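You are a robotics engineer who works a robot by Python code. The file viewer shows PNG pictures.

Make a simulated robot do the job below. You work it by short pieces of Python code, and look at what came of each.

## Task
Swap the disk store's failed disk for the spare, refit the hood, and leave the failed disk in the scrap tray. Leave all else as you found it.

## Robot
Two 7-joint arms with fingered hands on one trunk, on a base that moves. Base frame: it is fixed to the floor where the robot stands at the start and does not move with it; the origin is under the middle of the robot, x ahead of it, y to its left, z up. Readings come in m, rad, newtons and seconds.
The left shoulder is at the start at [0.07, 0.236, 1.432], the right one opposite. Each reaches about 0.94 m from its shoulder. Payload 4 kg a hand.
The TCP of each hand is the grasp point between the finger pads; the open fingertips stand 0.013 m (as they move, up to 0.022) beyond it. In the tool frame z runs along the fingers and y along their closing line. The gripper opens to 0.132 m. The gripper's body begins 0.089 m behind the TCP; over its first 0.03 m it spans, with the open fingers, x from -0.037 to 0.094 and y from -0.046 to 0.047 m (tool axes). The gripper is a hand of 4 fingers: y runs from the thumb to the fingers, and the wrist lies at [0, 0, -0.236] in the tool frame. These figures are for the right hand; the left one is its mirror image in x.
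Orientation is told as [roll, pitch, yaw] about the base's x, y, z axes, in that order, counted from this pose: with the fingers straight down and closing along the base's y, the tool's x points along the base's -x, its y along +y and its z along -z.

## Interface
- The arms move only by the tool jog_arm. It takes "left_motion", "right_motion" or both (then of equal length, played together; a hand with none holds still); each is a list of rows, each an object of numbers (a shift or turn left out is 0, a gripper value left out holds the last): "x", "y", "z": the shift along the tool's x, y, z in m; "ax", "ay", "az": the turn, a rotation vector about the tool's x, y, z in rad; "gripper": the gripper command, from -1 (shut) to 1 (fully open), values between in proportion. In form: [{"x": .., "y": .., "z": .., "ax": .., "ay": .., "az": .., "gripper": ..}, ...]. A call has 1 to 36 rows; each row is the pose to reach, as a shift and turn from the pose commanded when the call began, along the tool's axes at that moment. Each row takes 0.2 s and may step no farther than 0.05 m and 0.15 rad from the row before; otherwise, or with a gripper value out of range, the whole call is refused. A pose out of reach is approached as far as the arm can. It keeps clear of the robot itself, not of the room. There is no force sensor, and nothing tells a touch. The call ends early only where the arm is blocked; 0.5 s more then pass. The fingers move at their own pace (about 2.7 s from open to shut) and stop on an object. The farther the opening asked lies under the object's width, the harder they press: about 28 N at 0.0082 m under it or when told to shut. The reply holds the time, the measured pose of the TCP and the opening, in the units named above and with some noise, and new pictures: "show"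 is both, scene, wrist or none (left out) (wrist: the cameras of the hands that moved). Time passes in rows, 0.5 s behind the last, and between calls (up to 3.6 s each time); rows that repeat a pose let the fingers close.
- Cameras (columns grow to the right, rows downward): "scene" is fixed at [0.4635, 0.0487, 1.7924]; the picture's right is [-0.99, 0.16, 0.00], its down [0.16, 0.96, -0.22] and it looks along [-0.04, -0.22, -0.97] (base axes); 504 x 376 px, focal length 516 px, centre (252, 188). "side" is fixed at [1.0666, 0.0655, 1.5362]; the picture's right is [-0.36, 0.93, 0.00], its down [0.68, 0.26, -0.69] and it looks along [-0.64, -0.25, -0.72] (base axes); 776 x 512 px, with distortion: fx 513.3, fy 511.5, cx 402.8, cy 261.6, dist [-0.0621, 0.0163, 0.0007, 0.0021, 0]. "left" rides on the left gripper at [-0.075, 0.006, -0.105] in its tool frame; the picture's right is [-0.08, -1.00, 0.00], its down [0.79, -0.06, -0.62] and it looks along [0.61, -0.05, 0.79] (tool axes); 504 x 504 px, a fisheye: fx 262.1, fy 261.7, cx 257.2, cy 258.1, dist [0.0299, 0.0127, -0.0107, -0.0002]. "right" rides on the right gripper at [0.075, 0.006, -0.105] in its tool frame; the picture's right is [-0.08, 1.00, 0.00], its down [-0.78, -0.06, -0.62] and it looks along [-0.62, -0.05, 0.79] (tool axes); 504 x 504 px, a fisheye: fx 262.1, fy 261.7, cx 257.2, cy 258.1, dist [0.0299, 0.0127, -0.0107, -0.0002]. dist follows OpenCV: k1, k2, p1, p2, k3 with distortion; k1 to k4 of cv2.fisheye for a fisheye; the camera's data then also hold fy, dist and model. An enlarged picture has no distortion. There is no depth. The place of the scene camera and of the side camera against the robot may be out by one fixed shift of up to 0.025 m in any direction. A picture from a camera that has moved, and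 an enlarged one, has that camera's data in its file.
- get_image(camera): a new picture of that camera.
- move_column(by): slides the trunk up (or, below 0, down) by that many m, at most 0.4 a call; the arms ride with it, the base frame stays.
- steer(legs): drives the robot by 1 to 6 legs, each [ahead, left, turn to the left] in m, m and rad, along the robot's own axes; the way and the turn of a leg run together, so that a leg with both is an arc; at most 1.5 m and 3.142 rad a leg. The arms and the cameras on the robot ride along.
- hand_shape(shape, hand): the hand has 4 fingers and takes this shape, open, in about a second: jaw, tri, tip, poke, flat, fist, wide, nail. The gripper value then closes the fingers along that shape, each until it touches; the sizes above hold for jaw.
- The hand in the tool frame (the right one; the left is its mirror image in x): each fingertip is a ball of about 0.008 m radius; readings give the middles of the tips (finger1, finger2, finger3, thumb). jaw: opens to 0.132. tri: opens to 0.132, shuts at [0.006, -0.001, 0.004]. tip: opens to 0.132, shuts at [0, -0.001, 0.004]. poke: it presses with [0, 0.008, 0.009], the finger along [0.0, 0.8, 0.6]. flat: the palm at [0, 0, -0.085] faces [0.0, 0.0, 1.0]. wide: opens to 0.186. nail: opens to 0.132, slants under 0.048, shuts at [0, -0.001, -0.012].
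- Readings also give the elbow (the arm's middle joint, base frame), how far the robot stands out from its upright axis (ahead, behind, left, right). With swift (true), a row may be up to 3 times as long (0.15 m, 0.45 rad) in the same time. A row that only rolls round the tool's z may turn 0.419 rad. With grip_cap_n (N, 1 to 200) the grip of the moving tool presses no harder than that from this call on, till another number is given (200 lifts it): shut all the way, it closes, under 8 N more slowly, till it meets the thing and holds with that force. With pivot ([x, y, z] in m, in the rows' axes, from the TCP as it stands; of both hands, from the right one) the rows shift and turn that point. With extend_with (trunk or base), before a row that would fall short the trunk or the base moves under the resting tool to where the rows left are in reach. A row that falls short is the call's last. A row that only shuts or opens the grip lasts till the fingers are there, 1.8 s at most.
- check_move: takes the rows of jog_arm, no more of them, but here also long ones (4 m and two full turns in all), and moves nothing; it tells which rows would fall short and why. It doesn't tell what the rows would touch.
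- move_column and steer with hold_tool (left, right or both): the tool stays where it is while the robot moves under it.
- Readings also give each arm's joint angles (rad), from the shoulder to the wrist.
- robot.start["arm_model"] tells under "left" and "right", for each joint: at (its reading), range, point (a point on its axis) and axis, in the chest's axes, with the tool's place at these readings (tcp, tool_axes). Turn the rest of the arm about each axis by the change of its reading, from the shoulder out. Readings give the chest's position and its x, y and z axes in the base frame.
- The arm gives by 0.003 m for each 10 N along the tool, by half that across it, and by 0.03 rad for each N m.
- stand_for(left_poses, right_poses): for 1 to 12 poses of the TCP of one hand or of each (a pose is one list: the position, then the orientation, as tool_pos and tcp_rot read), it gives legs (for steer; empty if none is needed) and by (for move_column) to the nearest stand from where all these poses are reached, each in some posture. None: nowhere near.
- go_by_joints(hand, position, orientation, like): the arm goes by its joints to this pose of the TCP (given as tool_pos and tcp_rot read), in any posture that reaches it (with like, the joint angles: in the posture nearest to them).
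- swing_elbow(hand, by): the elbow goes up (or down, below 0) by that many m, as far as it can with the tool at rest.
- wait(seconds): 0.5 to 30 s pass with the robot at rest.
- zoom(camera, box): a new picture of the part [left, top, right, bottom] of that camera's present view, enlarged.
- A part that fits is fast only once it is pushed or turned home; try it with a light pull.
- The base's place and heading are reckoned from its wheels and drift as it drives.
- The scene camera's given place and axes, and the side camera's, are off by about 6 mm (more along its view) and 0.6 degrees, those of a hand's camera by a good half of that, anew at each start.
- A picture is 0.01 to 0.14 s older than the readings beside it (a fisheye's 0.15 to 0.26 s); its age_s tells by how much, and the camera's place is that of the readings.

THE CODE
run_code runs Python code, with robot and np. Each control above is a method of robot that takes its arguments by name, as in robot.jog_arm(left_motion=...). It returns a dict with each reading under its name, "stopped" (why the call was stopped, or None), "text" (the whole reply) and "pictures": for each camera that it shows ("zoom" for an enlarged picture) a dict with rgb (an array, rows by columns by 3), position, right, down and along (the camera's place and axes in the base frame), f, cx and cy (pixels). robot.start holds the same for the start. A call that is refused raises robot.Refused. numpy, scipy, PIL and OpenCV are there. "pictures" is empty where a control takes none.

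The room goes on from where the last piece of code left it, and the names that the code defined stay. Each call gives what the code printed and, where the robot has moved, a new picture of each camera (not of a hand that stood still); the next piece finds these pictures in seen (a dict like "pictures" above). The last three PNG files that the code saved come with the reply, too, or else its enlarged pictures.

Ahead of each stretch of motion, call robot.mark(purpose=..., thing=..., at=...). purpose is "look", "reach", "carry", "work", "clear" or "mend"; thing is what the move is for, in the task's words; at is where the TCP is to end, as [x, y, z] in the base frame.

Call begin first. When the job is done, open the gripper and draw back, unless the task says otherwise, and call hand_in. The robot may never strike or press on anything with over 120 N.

Request:
begin()

```text
The code runs in /workdir/runs/start0.
clock: 0.0
left_tool_pos: [0.6694, 0.0485, 1.0663]
left_tcp_rot: [-0.001, 0.002, -0.002]
left_finger_gap: 0.1317
left_shape: jaw
left_fingertips: [[-0.0229, 0.0738, 0.0051], [0.0002, 0.0732, 0.0054], [0.0235, 0.0746, 0.005], [-0.0005, -0.0764, 0.0039]]
left_joint angles: [0.798, -0.216, -0.234, 1.079, 0.061, -1.899, 1.827]
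left_elbow: [0.3329, 0.1546, 1.2187]
right_tool_pos: [0.2858, -0.2954, 0.987]
right_tcp_rot: [0.0, 0.002, 0.0]
right_finger_gap: 0.1317
right_shape: jaw
right_fingertips: [[0.023, 0.0742, 0.005], [-0.0001, 0.0743, 0.0052], [-0.0234, 0.0736, 0.0046], [0.001, -0.0756, 0.0041]]
right_joint angles: [-0.452, 0.051, 0.124, 2.435, 0.243, -1.998, -1.881]
right_elbow: [-0.0528, -0.2552, 1.1096]
trunk travel left (down, up): [-0.911, 0.029]
robot x, y, heading: [0.0034, 0.0009, 0.001]
stands out: [0.77, 0.288, 0.303, 0.382]
chest position: [0.0044, -0.0009, 1.4313]
chest axes: [[1.0, 0.0, -0.0025], [0.0, 1.0, 0.0008], [0.0025, -0.0008, 1.0]]
at 0 s; pictures: scene, right, left, side
```

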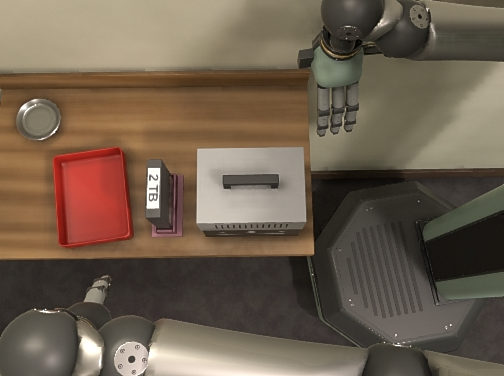

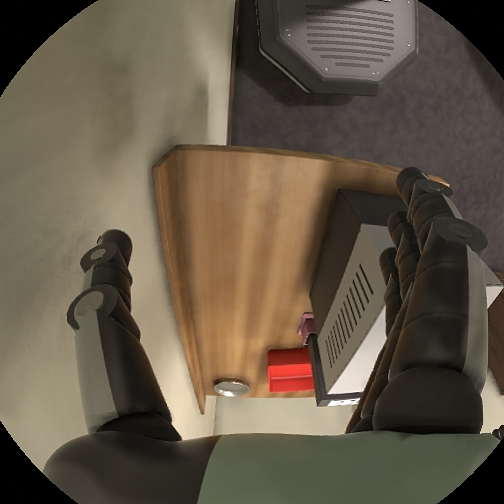

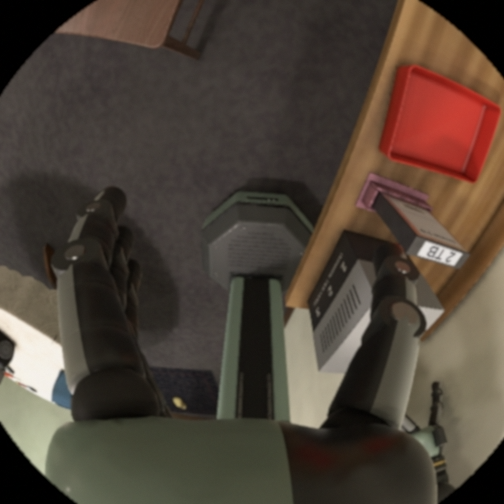

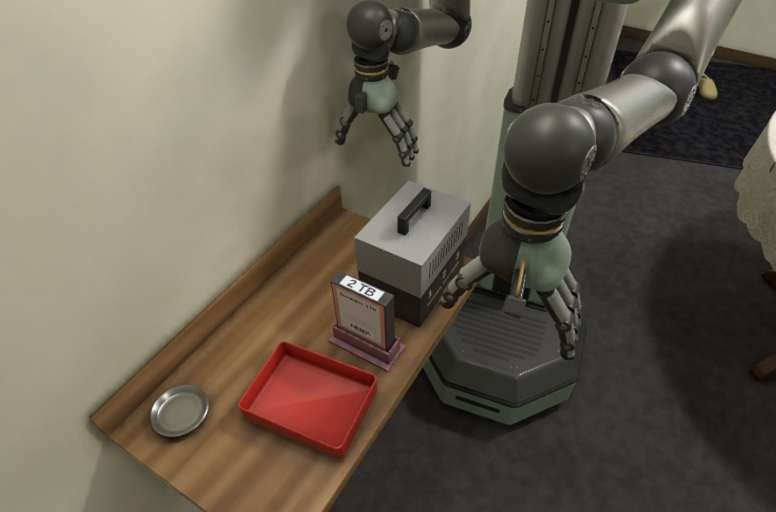

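```python
from PIL import Image
import cv2, json
print(robot.start.keys())
print(robot.start['text'])
print(json.dumps(robot.start['arm_model'],indent=0)[:6000])
for c,p in robot.start['pictures'].items():
    print(c,{k:v for k,v in p.items() if k!='rgb'})
z1=robot.zoom(camera='scene',box=[180,130,330,250])
z2=robot.zoom(camera='side',box=[320,170,490,380])
z3=robot.zoom(camera='left',box=[290,160,490,380])
```

```text
dict_keys(['stopped', 'text', 'clock', 'left_tool_pos', 'left_tcp_rot', 'left_finger_gap', 'left_shape', 'left_fingertips', 'left_joint angles', 'left_elbow', 'right_tool_pos', 'right_tcp_rot', 'right_finger_gap', 'right_shape', 'right_fingertips', 'right_joint angles', 'right_elbow', 'trunk travel left (down, up)', 'robot x, y, heading', 'stands out', 'chest position', 'chest axes', 'pictures', 'arm_model'])
clock: 0.0
left_tool_pos: [0.6694, 0.0485, 1.0663]
left_tcp_rot: [-0.001, 0.002, -0.002]
left_finger_gap: 0.1317
left_shape: jaw
left_fingertips: [[-0.0229, 0.0738, 0.0051], [0.0002, 0.0732, 0.0054], [0.0235, 0.0746, 0.005], [-0.0005, -0.0764, 0.0039]]
left_joint angles: [0.798, -0.216, -0.234, 1.079, 0.061, -1.899, 1.827]
left_elbow: [0.3329, 0.1546, 1.2187]
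right_tool_pos: [0.2858, -0.2954, 0.987]
right_tcp_rot: [0.0, 0.002, 0.0]
right_finger_gap: 0.1317
right_shape: jaw
right_fingertips: [[0.023, 0.0742, 0.005], [-0.0001, 0.0743, 0.0052], [-0.0234, 0.0736, 0.0046], [0.001, -0.0756, 0.0041]]
right_joint angles: [-0.452, 0.051, 0.124, 2.435, 0.243, -1.998, -1.881]
right_elbow: [-0.0528, -0.2552, 1.1096]
trunk travel left (down, up): [-0.911, 0.029]
robot x, y, heading: [0.0034, 0.0009, 0.001]
stands out: [0.77, 0.288, 0.303, 0.382]
chest position: [0.0044, -0.0009, 1.4313]
chest axes: [[1.0, 0.0, -0.0025], [0.0, 1.0, 0.0008], [0.0025, -0.0008, 1.0]]
{
"left": {
"at": [
0.79849,
-0.21607,
-0.23318,
1.07844,
0.06196,
-1.89822,
1.82806
],
"range": [
[
-1.15192,
2.96706
],
[
-0.40143,
2.56563
],
[
-2.56563,
2.56563
],
[
0.03491,
2.51327
],
[
-1.46608,
1.46608
],
[
-2.00713,
2.00713
],
[
-3.00197,
3.00197
]
],
"point": [
[
0.0664,
0.1634,
0.0003
],
[
0.0664,
0.2366,
0.0003
],
[
0.1394,
0.2142,
-0.0706
],
[
0.3301,
0.1549,
-0.2128
],
[
0.5913,
0.0682,
-0.1514
],
[
0.663,
0.0494,
-0.1259
],
[
0.6633,
0.0493,
-0.1809
]
],
"axis": [
[
0.0,
-1.0,
0.0008
],
[
0.696,
0.0005,
0.718
],
[
-0.7014,
0.2149,
0.6796
],
[
-0.3106,
-0.9503,
-0.02
],
[
-0.3148,
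0.083,
0.9455
],
[
-0.2545,
-0.9671,
0.0001
],
[
-0.004,
0.0012,
1.0
]
],
"slides": [
false,
false,
false,
false,
false,
false,
false
],
"tcp": [
0.664,
0.0491,
-0.3622
],
"tool_axes": [
[
-1.0,
0.0001,
-0.004
],
[
0.0001,
1.0,
-0.0012
],
[
0.004,
-0.0012,
-1.0
]
]
},
"right": {
"at": [
-0.45256,
0.05131,
0.12392,
2.43404,
0.24295,
-1.99875,
-1.88181
],
"range": [
[
-1.15192,
2.96706
],
[
-0.40143,
2.56563
],
[
-2.56563,
2.56563
],
[
0.03491,
2.51327
],
[
-1.46608,
1.46608
],
[
-2.00713,
2.00713
],
[
-3.00197,
3.00197
]
],
"point": [
[
0.0664,
-0.1612,
0.0006
],
[
0.0664,
-0.2344,
0.0006
],
[
0.0211,
-0.2398,
-0.0931
],
[
-0.0564,
-0.2563,
-0.3251
],
[
0.2118,
-0.2718,
-0.2397
],
[
0.2796,
-0.2937,
-0.2068
],
[
0.2799,
-0.2937,
-0.2618
]
],
"axis": [
[
0.0,
-1.0,
0.0008
],
[
-0.9004,
0.0003,
0.4351
],
[
-0.4345,
-0.0519,
-0.8992
],
[
-0.0892,
-0.991,
0.1003
],
[
0.3987,
-0.1278,
-0.9081
],
[
-0.3061,
-0.952,
-0.0004
],
[
0.004,
-0.0008,
-1.0
]
],
"slides": [
false,
false,
false,
false,
false,
false,
false
],
"tcp": [
0.2806,
-0.2939,
-0.4432
],
"tool_axes": [
[
-1.0,
0.0001,
-0.004
],
[
0.0001,
1.0,
-0.0008
],
[
0.004,
-0.0008,
-1.0
]
]
}
}
scene {'position': array([0.4635, 0.0487, 1.7924]), 'right': array([-0.9864,  0.1644,  0.    ]), 'down': array([ 0.1603,  0.9612, -0.2244]), 'along': array([-0.0369, -0.2213, -0.9745]), 'f': 516.5, 'cx': 252.0, 'cy': 188.0, 'age_s': 0.116}
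right {'position': array([ 0.2111, -0.2895,  1.0906]), 'right': array([0.0784, 0.9969, 0.0019]), 'down': array([ 0.7859, -0.063 ,  0.6152]), 'along': array([ 0.6134, -0.0467, -0.7884]), 'f': 262.1, 'cx': 257.2, 'cy': 258.1, 'fy': 261.7, 'dist': array([ 0.0299,  0.0127, -0.0107, -0.0002]), 'model': 'fisheye', 'age_s': 0.229}
left {'position': array([0.7421, 0.0526, 1.1704]), 'right': array([ 7.860e-02, -9.969e-01, -4.000e-04]), 'down': array([-0.7834, -0.0621,  0.6185]), 'along': array([-0.6165, -0.0483, -0.7858]), 'f': 262.1, 'cx': 257.2, 'cy': 258.1, 'fy': 261.7, 'dist': array([ 0.0299,  0.0127, -0.0107, -0.0002]), 'model': 'fisheye', 'age_s': 0.221}
side {'position': array([1.0666, 0.0655, 1.5362]), 'right': array([-0.3592,  0.9332,  0.    ]), 'down': array([ 0.6766,  0.2604, -0.6888]), 'along': array([-0.6428, -0.2474, -0.725 ]), 'f': 513.3, 'cx': 402.8, 'cy': 261.6, 'fy': 511.5, 'dist': array([-0.0621,  0.0163,  0.0007,  0.0021,  0.    ]), 'model': 'radial', 'age_s': 0.068}
at 0 s; pictures: 002_zoom.png, 003_zoom.png, 004_zoom.png
```

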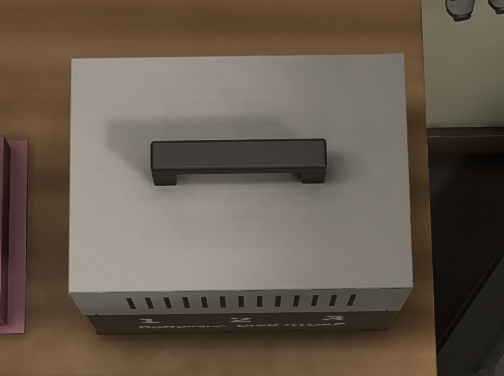

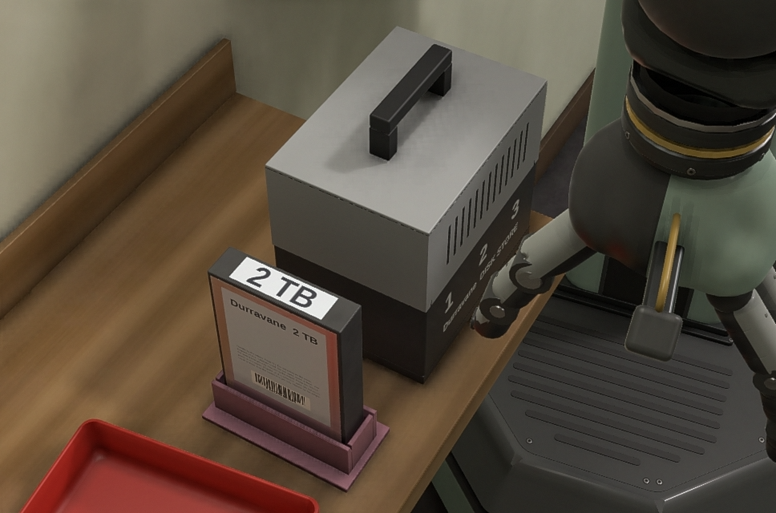

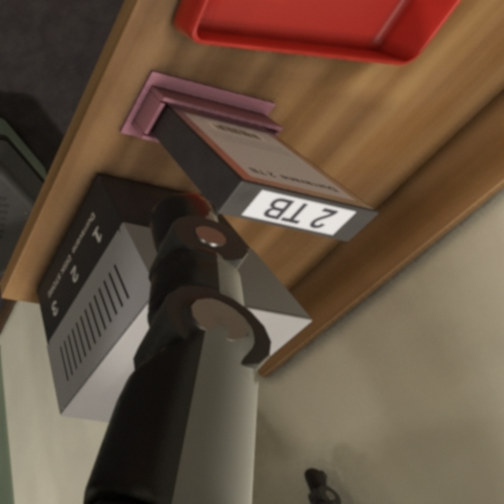

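```python
from scipy.spatial.transform import Rotation as Rot
from scipy.optimize import least_squares
def ray(p,uv):
    u,v=uv
    f=p['f']; fy=p.get('fy',f)
    m=p.get('model',None)
    K=np.array([[f,0,p['cx']],[0,fy,p['cy']],[0,0,1.]])
    if m=='fisheye':
        xd=(u-p['cx'])/f; yd=(v-p['cy'])/fy
        td=np.hypot(xd,yd); k=p['dist']; t=td
        for _ in range(30):
            t=td/(1+k[0]*t**2+k[1]*t**4+k[2]*t**6+k[3]*t**8)
        d=np.array([np.sin(t)*xd/max(td,1e-9),np.sin(t)*yd/max(td,1e-9),np.cos(t)])
    elif m=='radial':
        xy=cv2.undistortPoints(np.array([[[u,v]]],float),K,np.array(p['dist']))[0,0]
        d=np.array([xy[0],xy[1],1.])
    else:
        d=np.array([(u-p['cx'])/f,(v-p['cy'])/fy,1.])
    w=d[0]*p['right']+d[1]*p['down']+d[2]*p['along']
    return np.array(p['position'],float),w/np.linalg.norm(w)
def proj(p,X):
    X=np.array(X,float)-p['position']
    c=np.array([X@p['right'],X@p['down'],X@p['along']])
    f=p['f']; fy=p.get('fy',f); m=p.get('model',None)
    if m=='fisheye':
        r=np.hypot(c[0],c[1]); t=np.arctan2(r,c[2]); k=p['dist']
        td=t*(1+k[0]*t**2+k[1]*t**4+k[2]*t**6+k[3]*t**8)
        x,y=td*c[0]/max(r,1e-9),td*c[1]/max(r,1e-9)
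    else:
        x,y=c[0]/c[2],c[1]/c[2]
        if m=='radial':
            k1,k2,p1,p2,k3=p['dist']; r2=x*x+y*y; s=1+k1*r2+k2*r2**2+k3*r2**3
            x,y=x*s+2*p1*x*y+p2*(r2+2*x*x),y*s+p1*(r2+2*y*y)+2*p2*x*y
    return np.array([f*x+p['cx'],fy*y+p['cy']])
def tri(obs):
    A=np.zeros((3,3));b=np.zeros(3);rs=[]
    for p,uv in obs:
        o,d=ray(p,uv);M=np.eye(3)-np.outer(d,d);A+=M;b+=M@o;rs.append((o,M))
    X=np.linalg.solve(A,b)
    return X,[round(float(np.linalg.norm(M@(X-o))),4) for o,M in rs]
def onz(p,uv,z):
    o,d=ray(p,uv);return o+d*(z-o[2])/d[2]
np.set_printoptions(precision=4,suppress=True)
Z1=z1['pictures']['zoom'];Z2=z2['pictures']['zoom'];Z3=z3['pictures']['zoom']
for Z in (Z1,Z2,Z3): print({k:v for k,v in Z.items() if k!='rgb'},Z['rgb'].shape)
S0=robot.start['pictures']
print('hood top corners')
print(tri([(Z1,(71.5,59)),(Z2,(266,167))]))
print(tri([(Z1,(404,53.5)),(Z2,(398,27))]))
print(tri([(Z1,(413,287)),(Z2,(547,84))]))
print(tri([(Z1,(69,291.5)),(Z2,(429,233))]))
print('handle')
print(tri([(Z1,(151,141)),(Z2,(370,117))]))
print(tri([(Z1,(151,171)),(Z2,(390,124))]))
print(tri([(Z1,(326,139)),(Z2,(434,44))]))
print(tri([(Z1,(327,167)),(Z2,(452,50))]))
print('base bottom')
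print(tri([(Z1,(98,334)),(Z2,(423,383))]))
z4=robot.zoom(camera='scene',box=[120,150,220,250])
z5=robot.zoom(camera='side',box=[80,270,420,500])
z6=robot.zoom(camera='right',box=[200,130,460,420])
```

```text
{'position': array([0.4635, 0.0487, 1.7924]), 'right': array([-0.9864,  0.1644,  0.    ]), 'down': array([ 0.1603,  0.9612, -0.2244]), 'along': array([-0.0369, -0.2213, -0.9745]), 'f': 1618.4, 'cx': 242.6, 'cy': 181.7, 'age_s': 0.116} (376, 504, 3)
{'position': array([1.0666, 0.0655, 1.5362]), 'right': array([-0.3592,  0.9332,  0.    ]), 'down': array([ 0.6766,  0.2604, -0.6888]), 'along': array([-0.6428, -0.2474, -0.725 ]), 'f': 1243.4, 'cx': 382.9, 'cy': 223.6, 'age_s': 0.068} (513, 776, 3)
{'position': array([0.7421, 0.0526, 1.1704]), 'right': array([ 0.0786, -0.9969, -0.0004]), 'down': array([-0.7834, -0.0621,  0.6185]), 'along': array([-0.6165, -0.0483, -0.7858]), 'f': 415.9, 'cx': -44.9, 'cy': 219.9, 'age_s': 0.221} (504, 504, 3)
hood top corners
(array([ 0.5133, -0.2323,  0.9361]), [0.0022, 0.0022])
(array([ 0.331 , -0.204 ,  0.9351]), [0.0009, 0.0009])
(array([ 0.35  , -0.0763,  0.9304]), [0.0017, 0.0017])
(array([ 0.5328, -0.1044,  0.9373]), [0.003, 0.003])
handle
(array([ 0.4764, -0.169 ,  0.9721]), [0.002, 0.002])
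(array([ 0.4789, -0.1532,  0.9728]), [0.0023, 0.0023])
(array([ 0.3858, -0.1549,  0.9722]), [0.0019, 0.0019])
(array([ 0.388 , -0.1402,  0.9724]), [0.0021, 0.0021])
base bottom
(array([ 0.532 , -0.1042,  0.7702]), [0.0035, 0.0035])
at 0 s; pictures: 005_zoom.png, 006_zoom.png, 007_zoom.png
```

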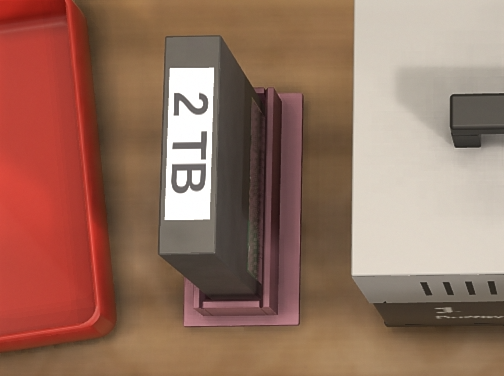

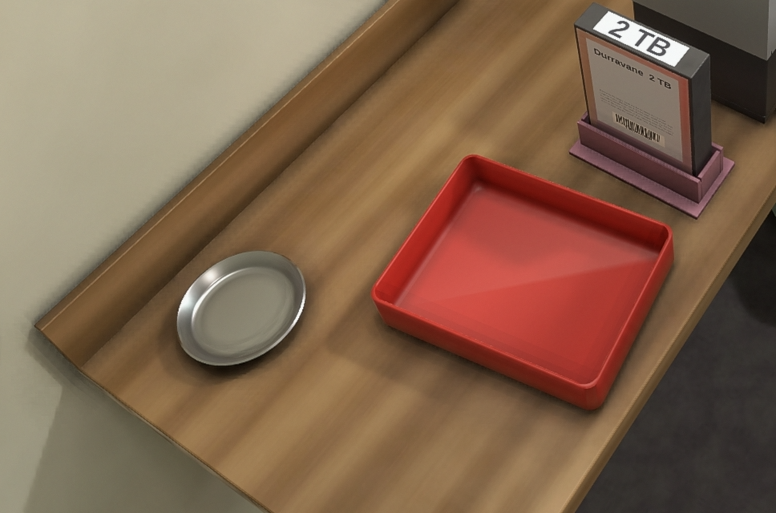

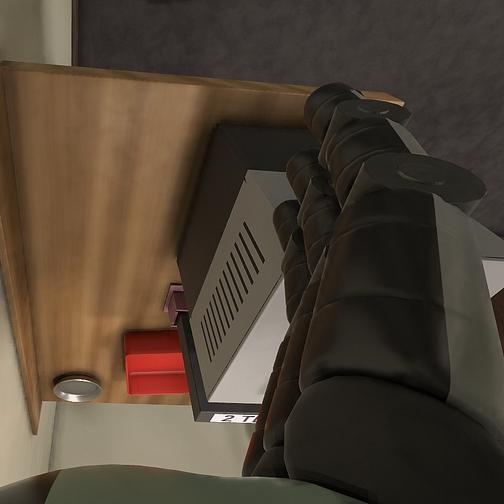

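```python
Z4=z4['pictures']['zoom'];Z5=z5['pictures']['zoom'];Z6=z6['pictures']['zoom']
print('spare top')
sp=[tri([(Z4,(165.5,37)),(Z2,(208,270))]),tri([(Z4,(220,36)),(Z2,(231,249))]),tri([(Z4,(216,253)),(Z2,(361,305))]),tri([(Z4,(159,254)),(Z2,(340,332))])]
for s in sp:print(s)
print('holder base')
print(tri([(Z4,(184,326)),(Z2,(346,490))]))
print(tri([(Z4,(299,325)),(Z2,(389,429))]))
print('tray')
sc=S0['scene'];sd=S0['side']
for a,b in [((54,155),(374,293)),((123,148),(470,155)),((133,237),(673,229)),((60,247),(596,388))]:
    print(tri([(sc,a),(Z5,b)]))
print('dish',tri([(sc,(38.5,119)),(Z5,(242,307))]))
print('table corners')
print(tri([(sc,(310,69)),(Z2,(229,39))]))
print(onz(sc,(314,255),0.77),onz(sc,(0,260),0.77),onz(sc,(308,82),0.77),onz(sc,(0,87),0.77))
print('hand cams')
print('spare corners', [ (proj(Z3,s[0]),proj(Z6,s[0])) for s in sp])
hood=[np.array(x) for x in ([ 0.5133, -0.2323,  0.9361],[ 0.331 , -0.204 ,  0.9351],[ 0.35  , -0.0763,  0.9304],[ 0.5328, -0.1044,  0.9373])]
print([ (proj(Z3,s),proj(Z6,s)) for s in hood])
za=robot.zoom(camera='scene',box=[290,50,390,150])
zb=robot.zoom(camera='side',box=[320,60,440,180])
zc=robot.zoom(camera='side',box=[430,230,610,370])
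```

```text
spare top
(array([ 0.6041, -0.232 ,  0.9236]), [0.0033, 0.0033])
(array([ 0.5792, -0.2285,  0.9203]), [0.0025, 0.0025])
(array([ 0.5938, -0.1278,  0.9213]), [0.0036, 0.0036])
(array([ 0.6194, -0.1317,  0.9217]), [0.0037, 0.0037])
holder base
(array([ 0.6382, -0.1228,  0.769 ]), [0.0044, 0.0044])
(array([ 0.5782, -0.1134,  0.7673]), [0.0042, 0.0042])
tray
(array([ 0.8023, -0.3065,  0.8115]), [0.0019, 0.0019])
(array([ 0.6687, -0.3047,  0.802 ]), [0.0047, 0.0047])
(array([ 0.6699, -0.1258,  0.7979]), [0.0067, 0.0067])
(array([ 0.8068, -0.1257,  0.8088]), [0.0047, 0.0047])
dish (array([ 0.8373, -0.4005,  0.7868]), [0.0043, 0.0043])
table corners
(array([ 0.2702, -0.3937,  0.8268]), [0.0015, 0.0015])
[ 0.3265 -0.0296  0.77  ] [ 0.9379 -0.1216  0.77  ] [ 0.2689 -0.3926  0.77  ] [ 0.9173 -0.489   0.77  ]
hand cams
spare corners [(array([342.8525, 181.7201]), array([188.0531, 391.187 ])), (array([313.4834, 207.0049]), array([192.1986, 377.8728])), (array([191.7029, 182.3029]), array([282.4375, 381.3855])), (array([213.8787, 151.1618]), array([273.804 , 392.2343]))]
[(array([281.6646, 283.7334]), array([196.738 , 361.7077])), (array([161.4061, 397.4832]), array([270.1284, 202.7168])), (array([ 48.2527, 378.7497]), array([469.4345, 209.6654])), (array([137.38  , 258.3223]), array([330.1966, 367.6714]))]
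at 0 s; pictures: 008_zoom.png, 009_zoom.png, 010_zoom.png
```

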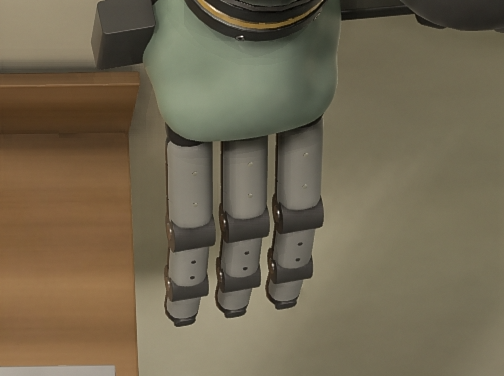

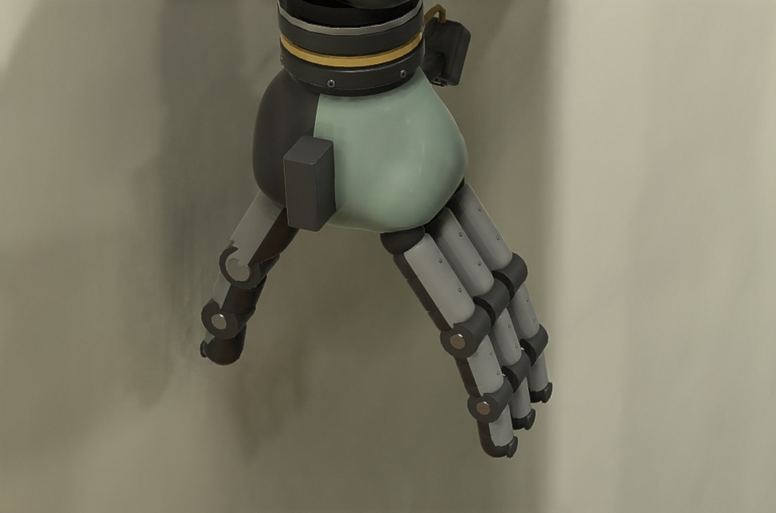

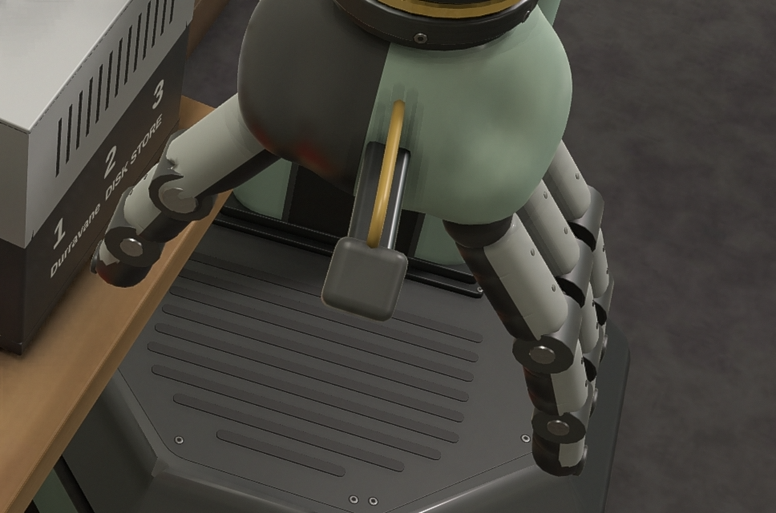

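```python
ZA=za['pictures']['zoom'];ZB=zb['pictures']['zoom'];ZC=zc['pictures']['zoom']
R0=np.diag([-1.,1,-1])
def Rtool(rpy): return Rot.from_euler('xyz',rpy).as_matrix()@R0
def tips(r,h):
    R=Rtool(r[h+'_tcp_rot']);return [np.array(r[h+'_tool_pos'])+R@np.array(t) for t in r[h+'_fingertips']]
tr=tips(robot.start,'right');tl=tips(robot.start,'left')
print(tr,tl)
for t in tr: print(proj(ZA,t),proj(ZB,t))
for t in tl: print(proj(ZC,t),proj(sc,t))
def crop(p,box,s=4,name='c.png',pts=(),step=10):
    l,t,r,b=box
    im=cv2.resize(p['rgb'][t:b,l:r],None,fx=s,fy=s,interpolation=cv2.INTER_CUBIC).copy()
    for u in range((l//step+1)*step,r,step):
        x=int((u-l+0.5)*s); cv2.line(im,(x,0),(x,6),(255,255,0),1)
        if u%(2*step)==0: cv2.putText(im,str(u),(x-12,18),0,0.35,(255,255,0),1)
    for v in range((t//step+1)*step,b,step):
        y=int((v-t+0.5)*s); cv2.line(im,(0,y),(6,y),(255,255,0),1)
        if v%(2*step)==0: cv2.putText(im,str(v),(8,y+4),0,0.35,(255,255,0),1)
    for q in pts:
        cv2.circle(im,(int((q[0]-l+.5)*s),int((q[1]-t+.5)*s)),3,(0,255,0),1)
    Image.fromarray(im).save(name)
zd=robot.zoom(camera='right',box=[290,290,400,420]);ZD=zd['pictures']['zoom']
ze=robot.zoom(camera='scene',box=[60,255,140,335]);ZE=ze['pictures']['zoom']
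zf=robot.zoom(camera='left',box=[340,50,504,290]);ZF=zf['pictures']['zoom']
```

```text
[array([ 0.2628, -0.2212,  0.982 ]), array([ 0.2859, -0.2211,  0.9818]), array([ 0.3092, -0.2218,  0.9824]), array([ 0.2848, -0.371 ,  0.9829])] [array([0.6924, 0.1222, 1.0611]), array([0.6693, 0.1217, 1.0608]), array([0.646 , 0.1231, 1.0613]), array([ 0.6697, -0.0279,  1.0625])]
[269.2732 270.1193] [531.1933 342.3705]
[217.8844 278.6775] [513.8406 369.4407]
[165.8437 285.0022] [494.1324 395.7041]
[155.6376 -28.5585] [217.205  301.3155]
[569.5313 404.7207] [ 91.5331 391.8396]
[578.4061 347.8435] [108.8276 388.3462]
[593.7358 293.8128] [126.2472 386.4846]
[125.8519 215.7005] [ 97.1702 276.3151]
at 0 s; pictures: 011_zoom.png, 012_zoom.png, 013_zoom.png
```

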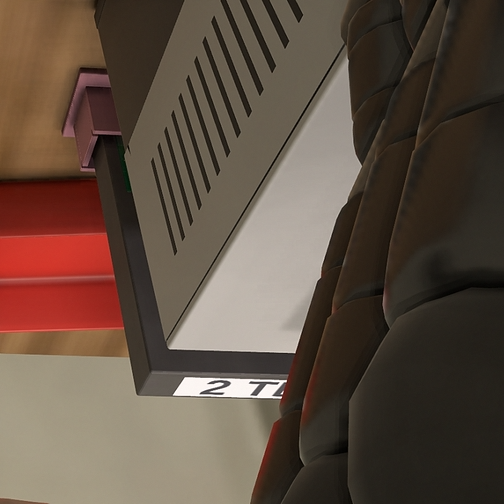

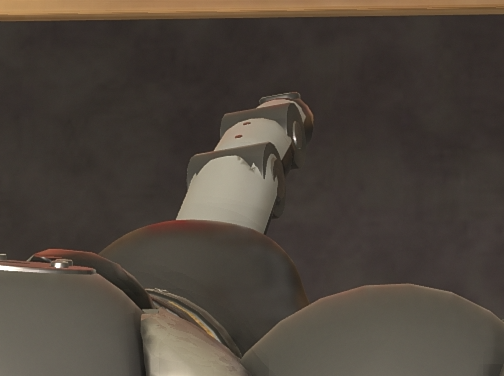

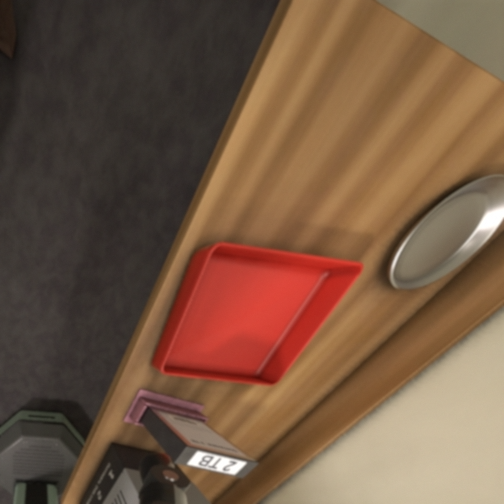

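```python
# observation: (camera name, picture dict, uv, sigma px)
def camcorr(p,c):
    q=dict(p);Rm=Rot.from_rotvec(c[3:6]).as_matrix()
    q['position']=np.array(p['position'])+c[:3]
    for k in('right','down','along'): q[k]=Rm@np.array(p[k])
    return q
def handcorr(p,c):
    # c in camera axes
    B=np.array([p['right'],p['down'],p['along']]).T
    return camcorr(p,np.r_[B@c[:3],B@c[3:6]])
PTS={
'sA':[('scene',Z4,(165.5,37),1.5),('side',Z2,(208,270),1.5),('left',Z3,(378,210),1.5),('right',ZD,(138,396),2)],
'sB':[('scene',Z4,(220,36),1.5),('side',Z2,(231,249),1.5),('left',Z3,(345,241),1.5),('right',ZD,(149,372),2)],
'sC':[('scene',Z4,(216,253),1.5),('side',Z2,(361,305),1.5),('left',Z3,(218,213),2)],
'sD':[('scene',Z4,(159,254),1.5),('side',Z2,(340,332),1.5),('left',Z3,(242,181),2)],
'h1':[('scene',Z1,(71.5,59),1),('side',Z2,(266,167),1),('left',Z3,(311,320),1.5),('right',ZD,(166,348),2)],
'h2':[('scene',Z1,(404,53.5),1),('side',Z2,(398,27),1)],
'h3':[('scene',Z1,(413,287),1),('side',Z2,(547,84),1),('left',Z3,(60,413),1.5)],
'h4':[('scene',Z1,(69,291.5),1),('side',Z2,(429,233),1)],
'b4':[('scene',Z1,(98,334),2),('side',Z2,(423,383),2),('left',Z3,(100,173),2)],
'p1':[('scene',Z4,(184,326),1.5),('side',Z2,(346,490),1.5),('left',Z3,(153,71),1.5)],
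'p2':[('scene',Z4,(299,325),1.5),('side',Z2,(389,429),1.5),('left',Z3,(121,133),1.5)],
'p3':[('side',Z2,(202,416),1.5),('left',Z3,(275,102),1.5),('right',ZD,(63,133),2)],
'p4':[('scene',Z4,(303,93),1.5),('right',ZD,(80,68),2)],
'ha':[('scene',Z1,(151,141),2),('side',Z2,(370,117),2)],
'hb':[('scene',Z1,(151,171),2),('side',Z2,(390,124),2)],
'hc':[('scene',Z1,(326,139),2),('side',Z2,(434,44),2)],
'hd':[('scene',Z1,(327,167),2),('side',Z2,(452,50),2)],
'dish':[('scene',sc,(38.5,119),1),('side',Z5,(242,307),2)],
}
FIX=[(tr[0],'scene',ZA,(283,293),4),(tr[1],'scene',ZA,(232,302),4),(tr[2],'scene',ZA,(181,310),4),
(tr[2],'side',ZB,(496,441),4),(tr[3],'side',ZB,(224,348),4),(tl[3],'side',ZC,(125,268),5),(tl[0],'side',ZC,(558,456),5),(tl[3],'scene',ZE,(289,118),7)]
def corr(C,name,p):
    if name in('scene','side'): return camcorr(p,C[name])
    return handcorr(p,C[name])
def BA(PTS,FIX,extra=None):
    names=list(PTS)
    x0=np.r_[np.zeros(27),np.concatenate([tri([(o[1],o[2]) for o in PTS[n]])[0] for n in names])]
    def unpack(x):
        C={'scene':x[3:9]+np.r_[x[:3],0,0,0],'side':x[9:15]+np.r_[x[:3],0,0,0],'left':x[15:21],'right':x[21:27]}
        return C,{n:x[27+3*i:30+3*i] for i,n in enumerate(names)}
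    def res(x):
        C,X=unpack(x)
        r=[x[:3]/0.015,x[3:6]/0.005,x[6:9]/0.007,x[9:12]/0.005,x[12:15]/0.007,x[15:18]/0.003,x[18:21]/0.006,x[21:24]/0.003,x[24:27]/0.006]
        for n in names:
            for c,p,uv,s in PTS[n]: r.append((proj(corr(C,c,p),X[n])-uv)/s)
        for P,c,p,uv,s in FIX: r.append((proj(corr(C,c,p),P)-uv)/s)
        if extra: r.append(extra(X))
        return np.concatenate(r)
    sol=least_squares(res,x0,loss='soft_l1',x_scale=0.01)
    C,X=unpack(sol.x)
    for n in names: print(n,X[n],[(c,np.round(proj(corr(C,c,p),X[n])-uv,1).tolist()) for c,p,uv,s in PTS[n]])
    for P,c,p,uv,s in FIX: print('fix',c,np.round(proj(corr(C,c,p),P)-uv,1))
    print(C)
    return C,X
def ex(X):
    return np.r_[[(X[a][2]-X['h1'][2])/0.0005 for a in('h2','h3','h4')],[(X[a][2]-X['sA'][2])/0.0007 for a in('sB','sC','sD')],[(X[a][2]-X['p1'][2])/0.0005 for a in('p2','p3','p4')],(X['b4'][2]-X['p1'][2]+0.003)/0.003]
C,X=BA(PTS,FIX,ex)
```

```text
sA [ 0.6074 -0.2326  0.953 ] [('scene', [-0.5, 0.2]), ('side', [0.5, 1.5]), ('left', [0.0, 2.1]), ('right', [-1.1, -1.1])]
sB [ 0.5825 -0.2288  0.9527] [('scene', [0.2, 0.4]), ('side', [-0.1, -1.8]), ('left', [2.0, -0.8]), ('right', [1.3, -0.5])]
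sC [ 0.5975 -0.1298  0.953 ] [('scene', [-0.1, -0.4]), ('side', [0.7, 0.3]), ('left', [0.1, 0.2])]
sD [ 0.6225 -0.1336  0.9529] [('scene', [-0.1, -0.2]), ('side', [0.9, 0.4]), ('left', [0.9, 0.5])]
h1 [ 0.5184 -0.2321  0.9687] [('scene', [-0.2, 0.1]), ('side', [0.0, -1.1]), ('left', [-0.2, -1.2]), ('right', [0.1, -0.0])]
h2 [ 0.3407 -0.2042  0.9689] [('scene', [0.4, 0.5]), ('side', [-1.2, 0.3])]
h3 [ 0.3612 -0.0784  0.9685] [('scene', [-0.4, 0.3]), ('side', [-0.0, -2.0]), ('left', [0.1, 0.2])]
h4 [ 0.538  -0.1068  0.9689] [('scene', [0.4, -0.1]), ('side', [-0.1, 0.8])]
b4 [ 0.5366 -0.1075  0.8056] [('scene', [0.7, -0.3]), ('side', [-1.1, 0.5]), ('left', [-1.9, -0.8])]
p1 [ 0.6405 -0.1256  0.8037] [('scene', [0.0, -0.3]), ('side', [0.0, 0.2]), ('left', [-0.4, -0.1])]
p2 [ 0.5818 -0.116   0.8037] [('scene', [0.0, -0.6]), ('side', [0.3, -0.4]), ('left', [-0.9, -1.5])]
p3 [ 0.6218 -0.247   0.8037] [('side', [-0.2, 0.4]), ('left', [-0.6, 0.7]), ('right', [-0.3, 0.9])]
p4 [ 0.5622 -0.2384  0.8036] [('scene', [0.5, 0.0]), ('right', [-0.1, 2.2])]
ha [ 0.4828 -0.1699  1.0041] [('scene', [0.1, 0.2]), ('side', [-0.3, -0.1])]
hb [ 0.4853 -0.1543  1.0048] [('scene', [-0.0, -0.1]), ('side', [0.1, 0.0])]
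hc [ 0.3948 -0.1556  1.0056] [('scene', [-0.1, -0.2]), ('side', [0.3, 0.1])]
hd [ 0.397  -0.141   1.0059] [('scene', [-0.1, -0.4]), ('side', [0.6, 0.2])]
dish [ 0.8357 -0.4018  0.8134] [('scene', [0.1, 0.2]), ('side', [-0.2, -0.1])]
fix scene [-1.1 -0.6]
fix scene [-0.7 -0.8]
fix scene [-1.  -2.3]
fix side [2.2 3.8]
fix side [1.6 0.6]
fix side [-1.4 -3.2]
fix side [-0.5 -0.1]
fix scene [-10.3   9.5]
{'scene': array([ 0.0097, -0.002 ,  0.0106, -0.0077,  0.0016, -0.0065]), 'side': array([-0.0008, -0.0004,  0.0175,  0.0008,  0.0078,  0.0048]), 'left': array([-0.0006, -0.0032, -0.0043,  0.0044, -0.0039, -0.0062]), 'right': array([-0.0003,  0.0013,  0.0042, -0.0026, -0.0029,  0.0002])}
at 0 s; pictures: none, as the robot has not moved
```

```python
def cc(name,p): return corr(C,name,p)
zg=robot.zoom(camera='scene',box=[35,135,155,255]);ZG=zg['pictures']['zoom']
zh=robot.zoom(camera='side',box=[230,330,390,465]);ZH=zh['pictures']['zoom']
zi=robot.zoom(camera='side',box=[385,180,445,245]);ZI=zi['pictures']['zoom']
def onvert(p,uv,P):
    o,d=ray(p,uv); t=((P[:2]-o[:2])@d[:2])/(d[:2]@d[:2]); return o+t*d
print('hood lower edge',onvert(cc('side',Z2),(427,311),X['h4']),onvert(cc('side',Z2),(275,246),X['h1']))
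print('wall floor',onz(cc('scene',sc),(313,180),0),onz(cc('scene',sc),(500,176),0))
print('upstand',tri([(cc('scene',sc),(310,69)),(cc('side',Z2),(229,39))]), onvert(cc('side',Z2),(236,93),np.array([0.28,-0.39,0])))
for uv in [(314,255),(0,260),(308,84),(0,90)]: print(onz(cc('scene',sc),uv,0.80))
for uv in [(80,363),(236,93)]:
    print(onz(cc('side',Z5 if uv[0]==80 else Z2),uv,0.80))
```

```text
hood lower edge [ 0.5376 -0.1058  0.8912] [ 0.5177 -0.2309  0.8881]
wall floor [ 0.1776 -0.3686  0.    ] [-0.4904 -0.268   0.    ]
upstand (array([ 0.2796, -0.3907,  0.8622]), [0.0026, 0.0026]) [ 0.2785 -0.3874  0.7977]
[ 0.3365 -0.037   0.8   ]
[ 0.9361 -0.1311  0.8   ]
[ 0.278  -0.3898  0.8   ]
[ 0.9151 -0.4864  0.8   ]
[ 0.909  -0.4891  0.8   ]
[ 0.2809 -0.386   0.8   ]
at 0 s; pictures: 014_zoom.png, 015_zoom.png, 016_zoom.png
```

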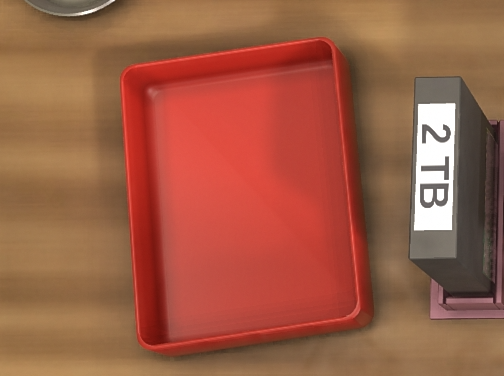

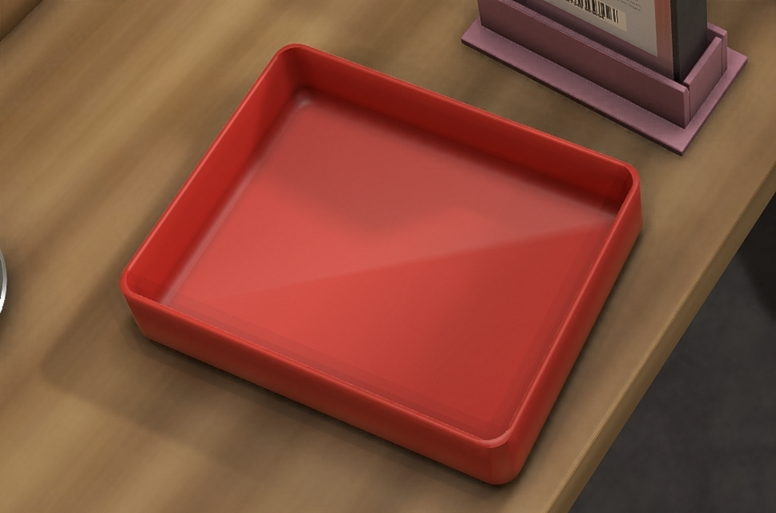

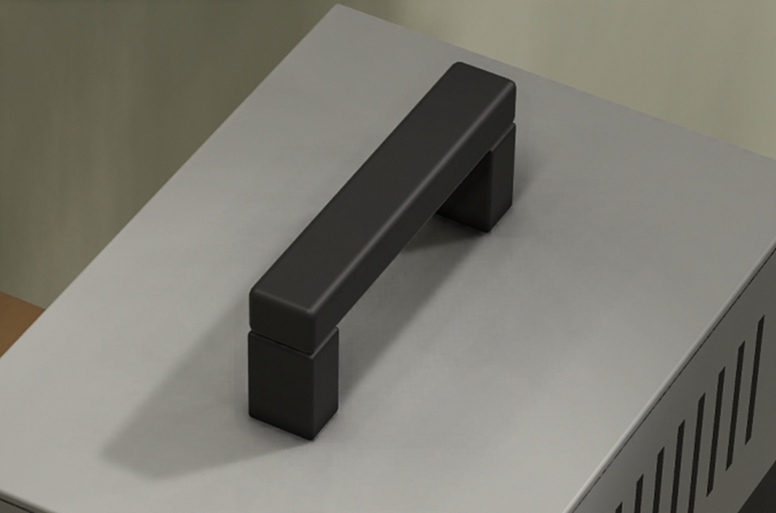

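```python
from scipy.interpolate import PchipInterpolator, CubicSpline
for a,b in [((124,68),(122,286)),((331,40),(290,45)),((357,315),(637,170)),((141,348),(499,445))]:
    print('tray',tri([(cc('scene',ZG),a),(cc('side',ZH),b)]))
CMD={h:[np.array(robot.start[h+'_tool_pos']),Rtool(robot.start[h+'_tcp_rot'])] for h in('left','right')}
LAST={'r':robot.start}
def Ry(yaw,pitch=0,roll=0): return Rtool([np.radians(roll),np.radians(pitch),np.radians(yaw)])
def G(gap): return float(np.clip(gap/0.066-1,-1,1))
def path(h,wps,v=0.035,w=0.11,ease=True,start=None,nmin=2,n=None):
    """wps: list of (pos,R); smooth path through them; returns the list of poses"""
    p0,Ra=start if start is not None else CMD[h]
    P=[np.array(p0)]+[np.array(p,float) for p,_ in wps]
    RV=[np.zeros(3)]+[Rot.from_matrix(Ra.T@R).as_rotvec() for _,R in wps]
    seg=[max(np.linalg.norm(P[i+1]-P[i])/v,np.linalg.norm(RV[i+1]-RV[i])/w,1e-3) for i in range(len(wps))]
    s=np.r_[0,np.cumsum(seg)]
    f=PchipInterpolator(s,np.c_[P,RV])
    N=n or max(nmin,int(np.ceil(s[-1]+(2 if ease else 0))))
    while True:
        t=np.arange(1,N+1)/N
        if ease and N>3:
            sp=np.minimum(1,np.minimum(np.arange(1,N+1),np.arange(N,0,-1))/2.5);t=np.cumsum(sp)/sp.sum()
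        Y=f(t*s[-1]);Y0=np.vstack([np.r_[P[0],0,0,0],Y])
        d=np.diff(Y0,axis=0)
        if np.linalg.norm(d[:,:3],axis=1).max()<0.048 and np.linalg.norm(d[:,3:],axis=1).max()<0.145: break
        N+=1
    return [(y[:3],Ra@Rot.from_rotvec(y[3:]).as_matrix()) for y in Y]
def rows(h,poses,grip=None):
    p0,Ra=CMD[h];out=[]
    for i,(p,R) in enumerate(poses):
        d=Ra.T@(np.array(p)-p0);a=Rot.from_matrix(Ra.T@R).as_rotvec()
        r=dict(x=float(d[0]),y=float(d[1]),z=float(d[2]),ax=float(a[0]),ay=float(a[1]),az=float(a[2]))
        g=grip[i] if isinstance(grip,(list,tuple)) else grip
        if g is not None: r['gripper']=float(g)
        out.append(r)
    return out
def report(r,hs=('left','right')):
    LAST['r']=r
    print('t',r['clock'],'stopped',r['stopped'],'chest',r['chest position'])
    for h in hs:
        e=np.array(r[h+'_tool_pos'])-CMD[h][0];er=Rot.from_matrix(Rtool(r[h+'_tcp_rot'])@CMD[h][1].T).as_rotvec()
        print(h,'pos',r[h+'_tool_pos'],'rot',r[h+'_tcp_rot'],'gap',r[h+'_finger_gap'],'err',e,er,'\n   elbow',r[h+'_elbow'],'q',r[h+'_joint angles'],'\n   tips',r[h+'_fingertips'])
def run(L=None,Rr=None,gl=None,gr=None,**kw):
    a={}
    if L: a['left_motion']=rows('left',L,gl)
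    if Rr: a['right_motion']=rows('right',Rr,gr)
    r=robot.jog_arm(**a,**kw)
    if L: CMD['left']=[np.array(L[-1][0]),L[-1][1]]
    if Rr: CMD['right']=[np.array(Rr[-1][0]),Rr[-1][1]]
    report(r,[h for h,m in(('left',L),('right',Rr)) if m])
    if r['stopped']: print(r['text'])
    return r
def chk(h,poses):
    r=robot.check_move(**{h+'_motion':rows(h,poses)});print(r['text']);return r
hc=(X['h1']+X['h2']+X['h3']+X['h4'])/4
e=(X['h1']-X['h2'])+(X['h4']-X['h3']);yaw=np.degrees(np.arctan2(e[1],e[0]));print(hc,yaw)
YAW=-9.0
U=np.array([np.cos(np.radians(YAW)),np.sin(np.radians(YAW)),0]);V=np.array([-U[1],U[0],0]);W=np.array([0,0,1.])
HP=np.array([0.4398,-0.1552,1.001])
pl=path('left',[(HP+[0.03,0.025,0.06],Ry(YAW)),(HP+[0,0,0.04],Ry(YAW))])
print(len(pl))
chk('left',pl+[(HP,Ry(YAW)),(HP+[0,0,0.1],Ry(YAW)),(HP+[0,0.27,0.1],Ry(YAW))])
```

```text
tray (array([ 0.8024, -0.3067,  0.8384]), [0.0007, 0.0007])
tray (array([ 0.6736, -0.3032,  0.839 ]), [0.0002, 0.0002])
tray (array([ 0.6772, -0.1292,  0.8421]), [0.0008, 0.0008])
tray (array([ 0.8066, -0.1314,  0.84  ]), [0.0004, 0.0004])
[ 0.4396 -0.1554  0.9688] -9.020672220563316
11
left hand would fall short: row 5, 6, 7, 8, 9, 10, 11, 12, 13, 14 (row 5: the arm would meet the robot's body; short by 0.03 m and 0.017 rad; another posture of the arm reaches the last pose; with extend_with the robot looks for a place from which the rows are in reach)
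left fingertips at the last pose, as now bent (base frame): [[0.473, 0.184, 1.096], [0.45, 0.187, 1.096], [0.427, 0.191, 1.096], [0.427, 0.039, 1.097]]
at 0 s; pictures: scene, side
```

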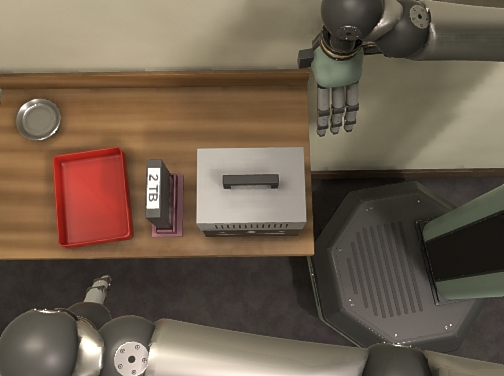

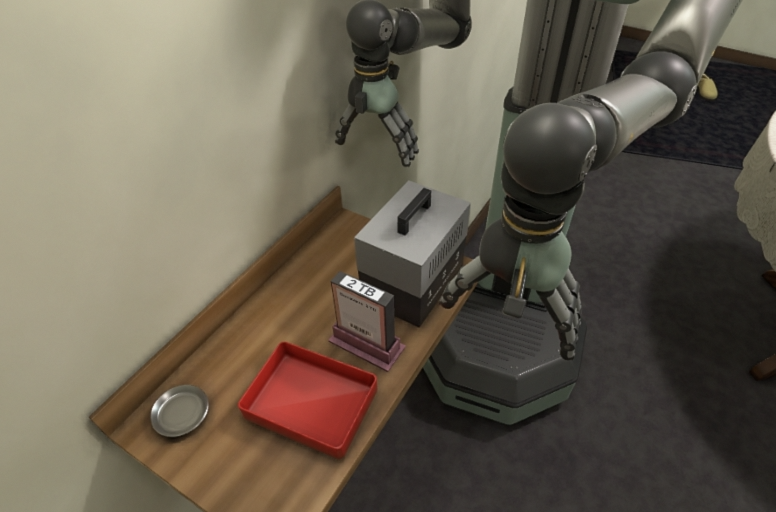

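```python
AM=robot.start['arm_model']
def FK(h,q,chest=None):
    m=AM[h];Rr=np.eye(3);t=np.zeros(3);pts=[]
    chest=np.array(LAST['r']['chest position']) if chest is None else np.array(chest)
    A=np.array(robot.start['chest axes']).T
    for i in range(7):
        p=np.array(m['point'][i]);a=np.array(m['axis'][i]);a=a/np.linalg.norm(a)
        pts.append(chest+A@(Rr@p+t))
        Ri=Rot.from_rotvec(a*(q[i]-m['at'][i])).as_matrix()
        t=t+Rr@(p-Ri@p);Rr=Rr@Ri
    return chest+A@(Rr@np.array(m['tcp'])+t),A@Rr@np.array(m['tool_axes']).T,pts
for h in('left','right'):
    p,R,pts=FK(h,robot.start[h+'_joint angles']);print(p,R,pts[3],pts[5])
def IKs(h,p,R,chest=None,q2s=None,seed=None):
    rg=np.array(AM[h]['range']);out=[]
    for q2 in (q2s if q2s is not None else np.arange(-0.4,1.6,0.2)):
        best=None
        for s in ([seed] if seed is not None else [])+[np.array(AM[h]['at'])]:
            def res(x):
                q=np.r_[x[0],q2,x[1:]];a,b,_=FK(h,q,chest)
                return np.r_[a-p,0.3*Rot.from_matrix(b@R.T).as_rotvec()]
            x0=np.clip(np.delete(s,1),np.delete(rg[:,0],1)+1e-3,np.delete(rg[:,1],1)-1e-3)
            so=least_squares(res,x0,bounds=(np.delete(rg[:,0],1),np.delete(rg[:,1],1)),max_nfev=60)
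            if best is None or so.cost<best.cost: best=so
        q=np.r_[best.x[0],q2,best.x[1:]]
        if best.cost<1e-6: out.append((q,FK(h,q,chest)[2][3]))
    return out
for z in (0,0.1):
    print('handle',z)
    for q,e in IKs('left',HP+[0,0,z],Ry(YAW)): print(np.round(q,2),e)
print('aside')
for q,e in IKs('left',HP+[0,0.27,0.1],Ry(YAW)): print(np.round(q,2),e)
print('start')
for q,e in IKs('left',*CMD['left']): print(np.round(q,2),e)
print('right at the handle')
for q,e in IKs('right',HP+[0,0,0.1],Ry(YAW)): print(np.round(q,2),e)
print(robot.stand_for(left_poses=[list(HP)+[0,0,np.radians(YAW)],list(HP+[0,0,0.1])+[0,0,np.radians(YAW)]])['text'])
```

```text
[0.6672 0.0484 1.0674] [[-1.      0.0026  0.001 ]
 [ 0.0026  1.      0.0005]
 [-0.001   0.0005 -1.    ]] [0.3339 0.1542 1.2177] [0.6669 0.0483 1.3037]
[ 0.2844 -0.2944  0.9876] [[-1.      0.0011  0.0037]
 [ 0.0011  1.     -0.0001]
 [-0.0037 -0.     -1.    ]] [-0.0526 -0.2568  1.1061] [ 0.2835 -0.2944  1.224 ]
handle 0
[ 0.32 -0.4  -0.63  1.43 -0.32 -1.94  2.44] [0.192  0.0834 1.1422]
handle 0.1
aside
start
[ 0.83 -0.2  -0.34  1.03  0.39 -1.9   1.57] [0.3402 0.1564 1.2249]
right at the handle
legs: []
by: -0.1
at 0 s; pictures: scene, side
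```

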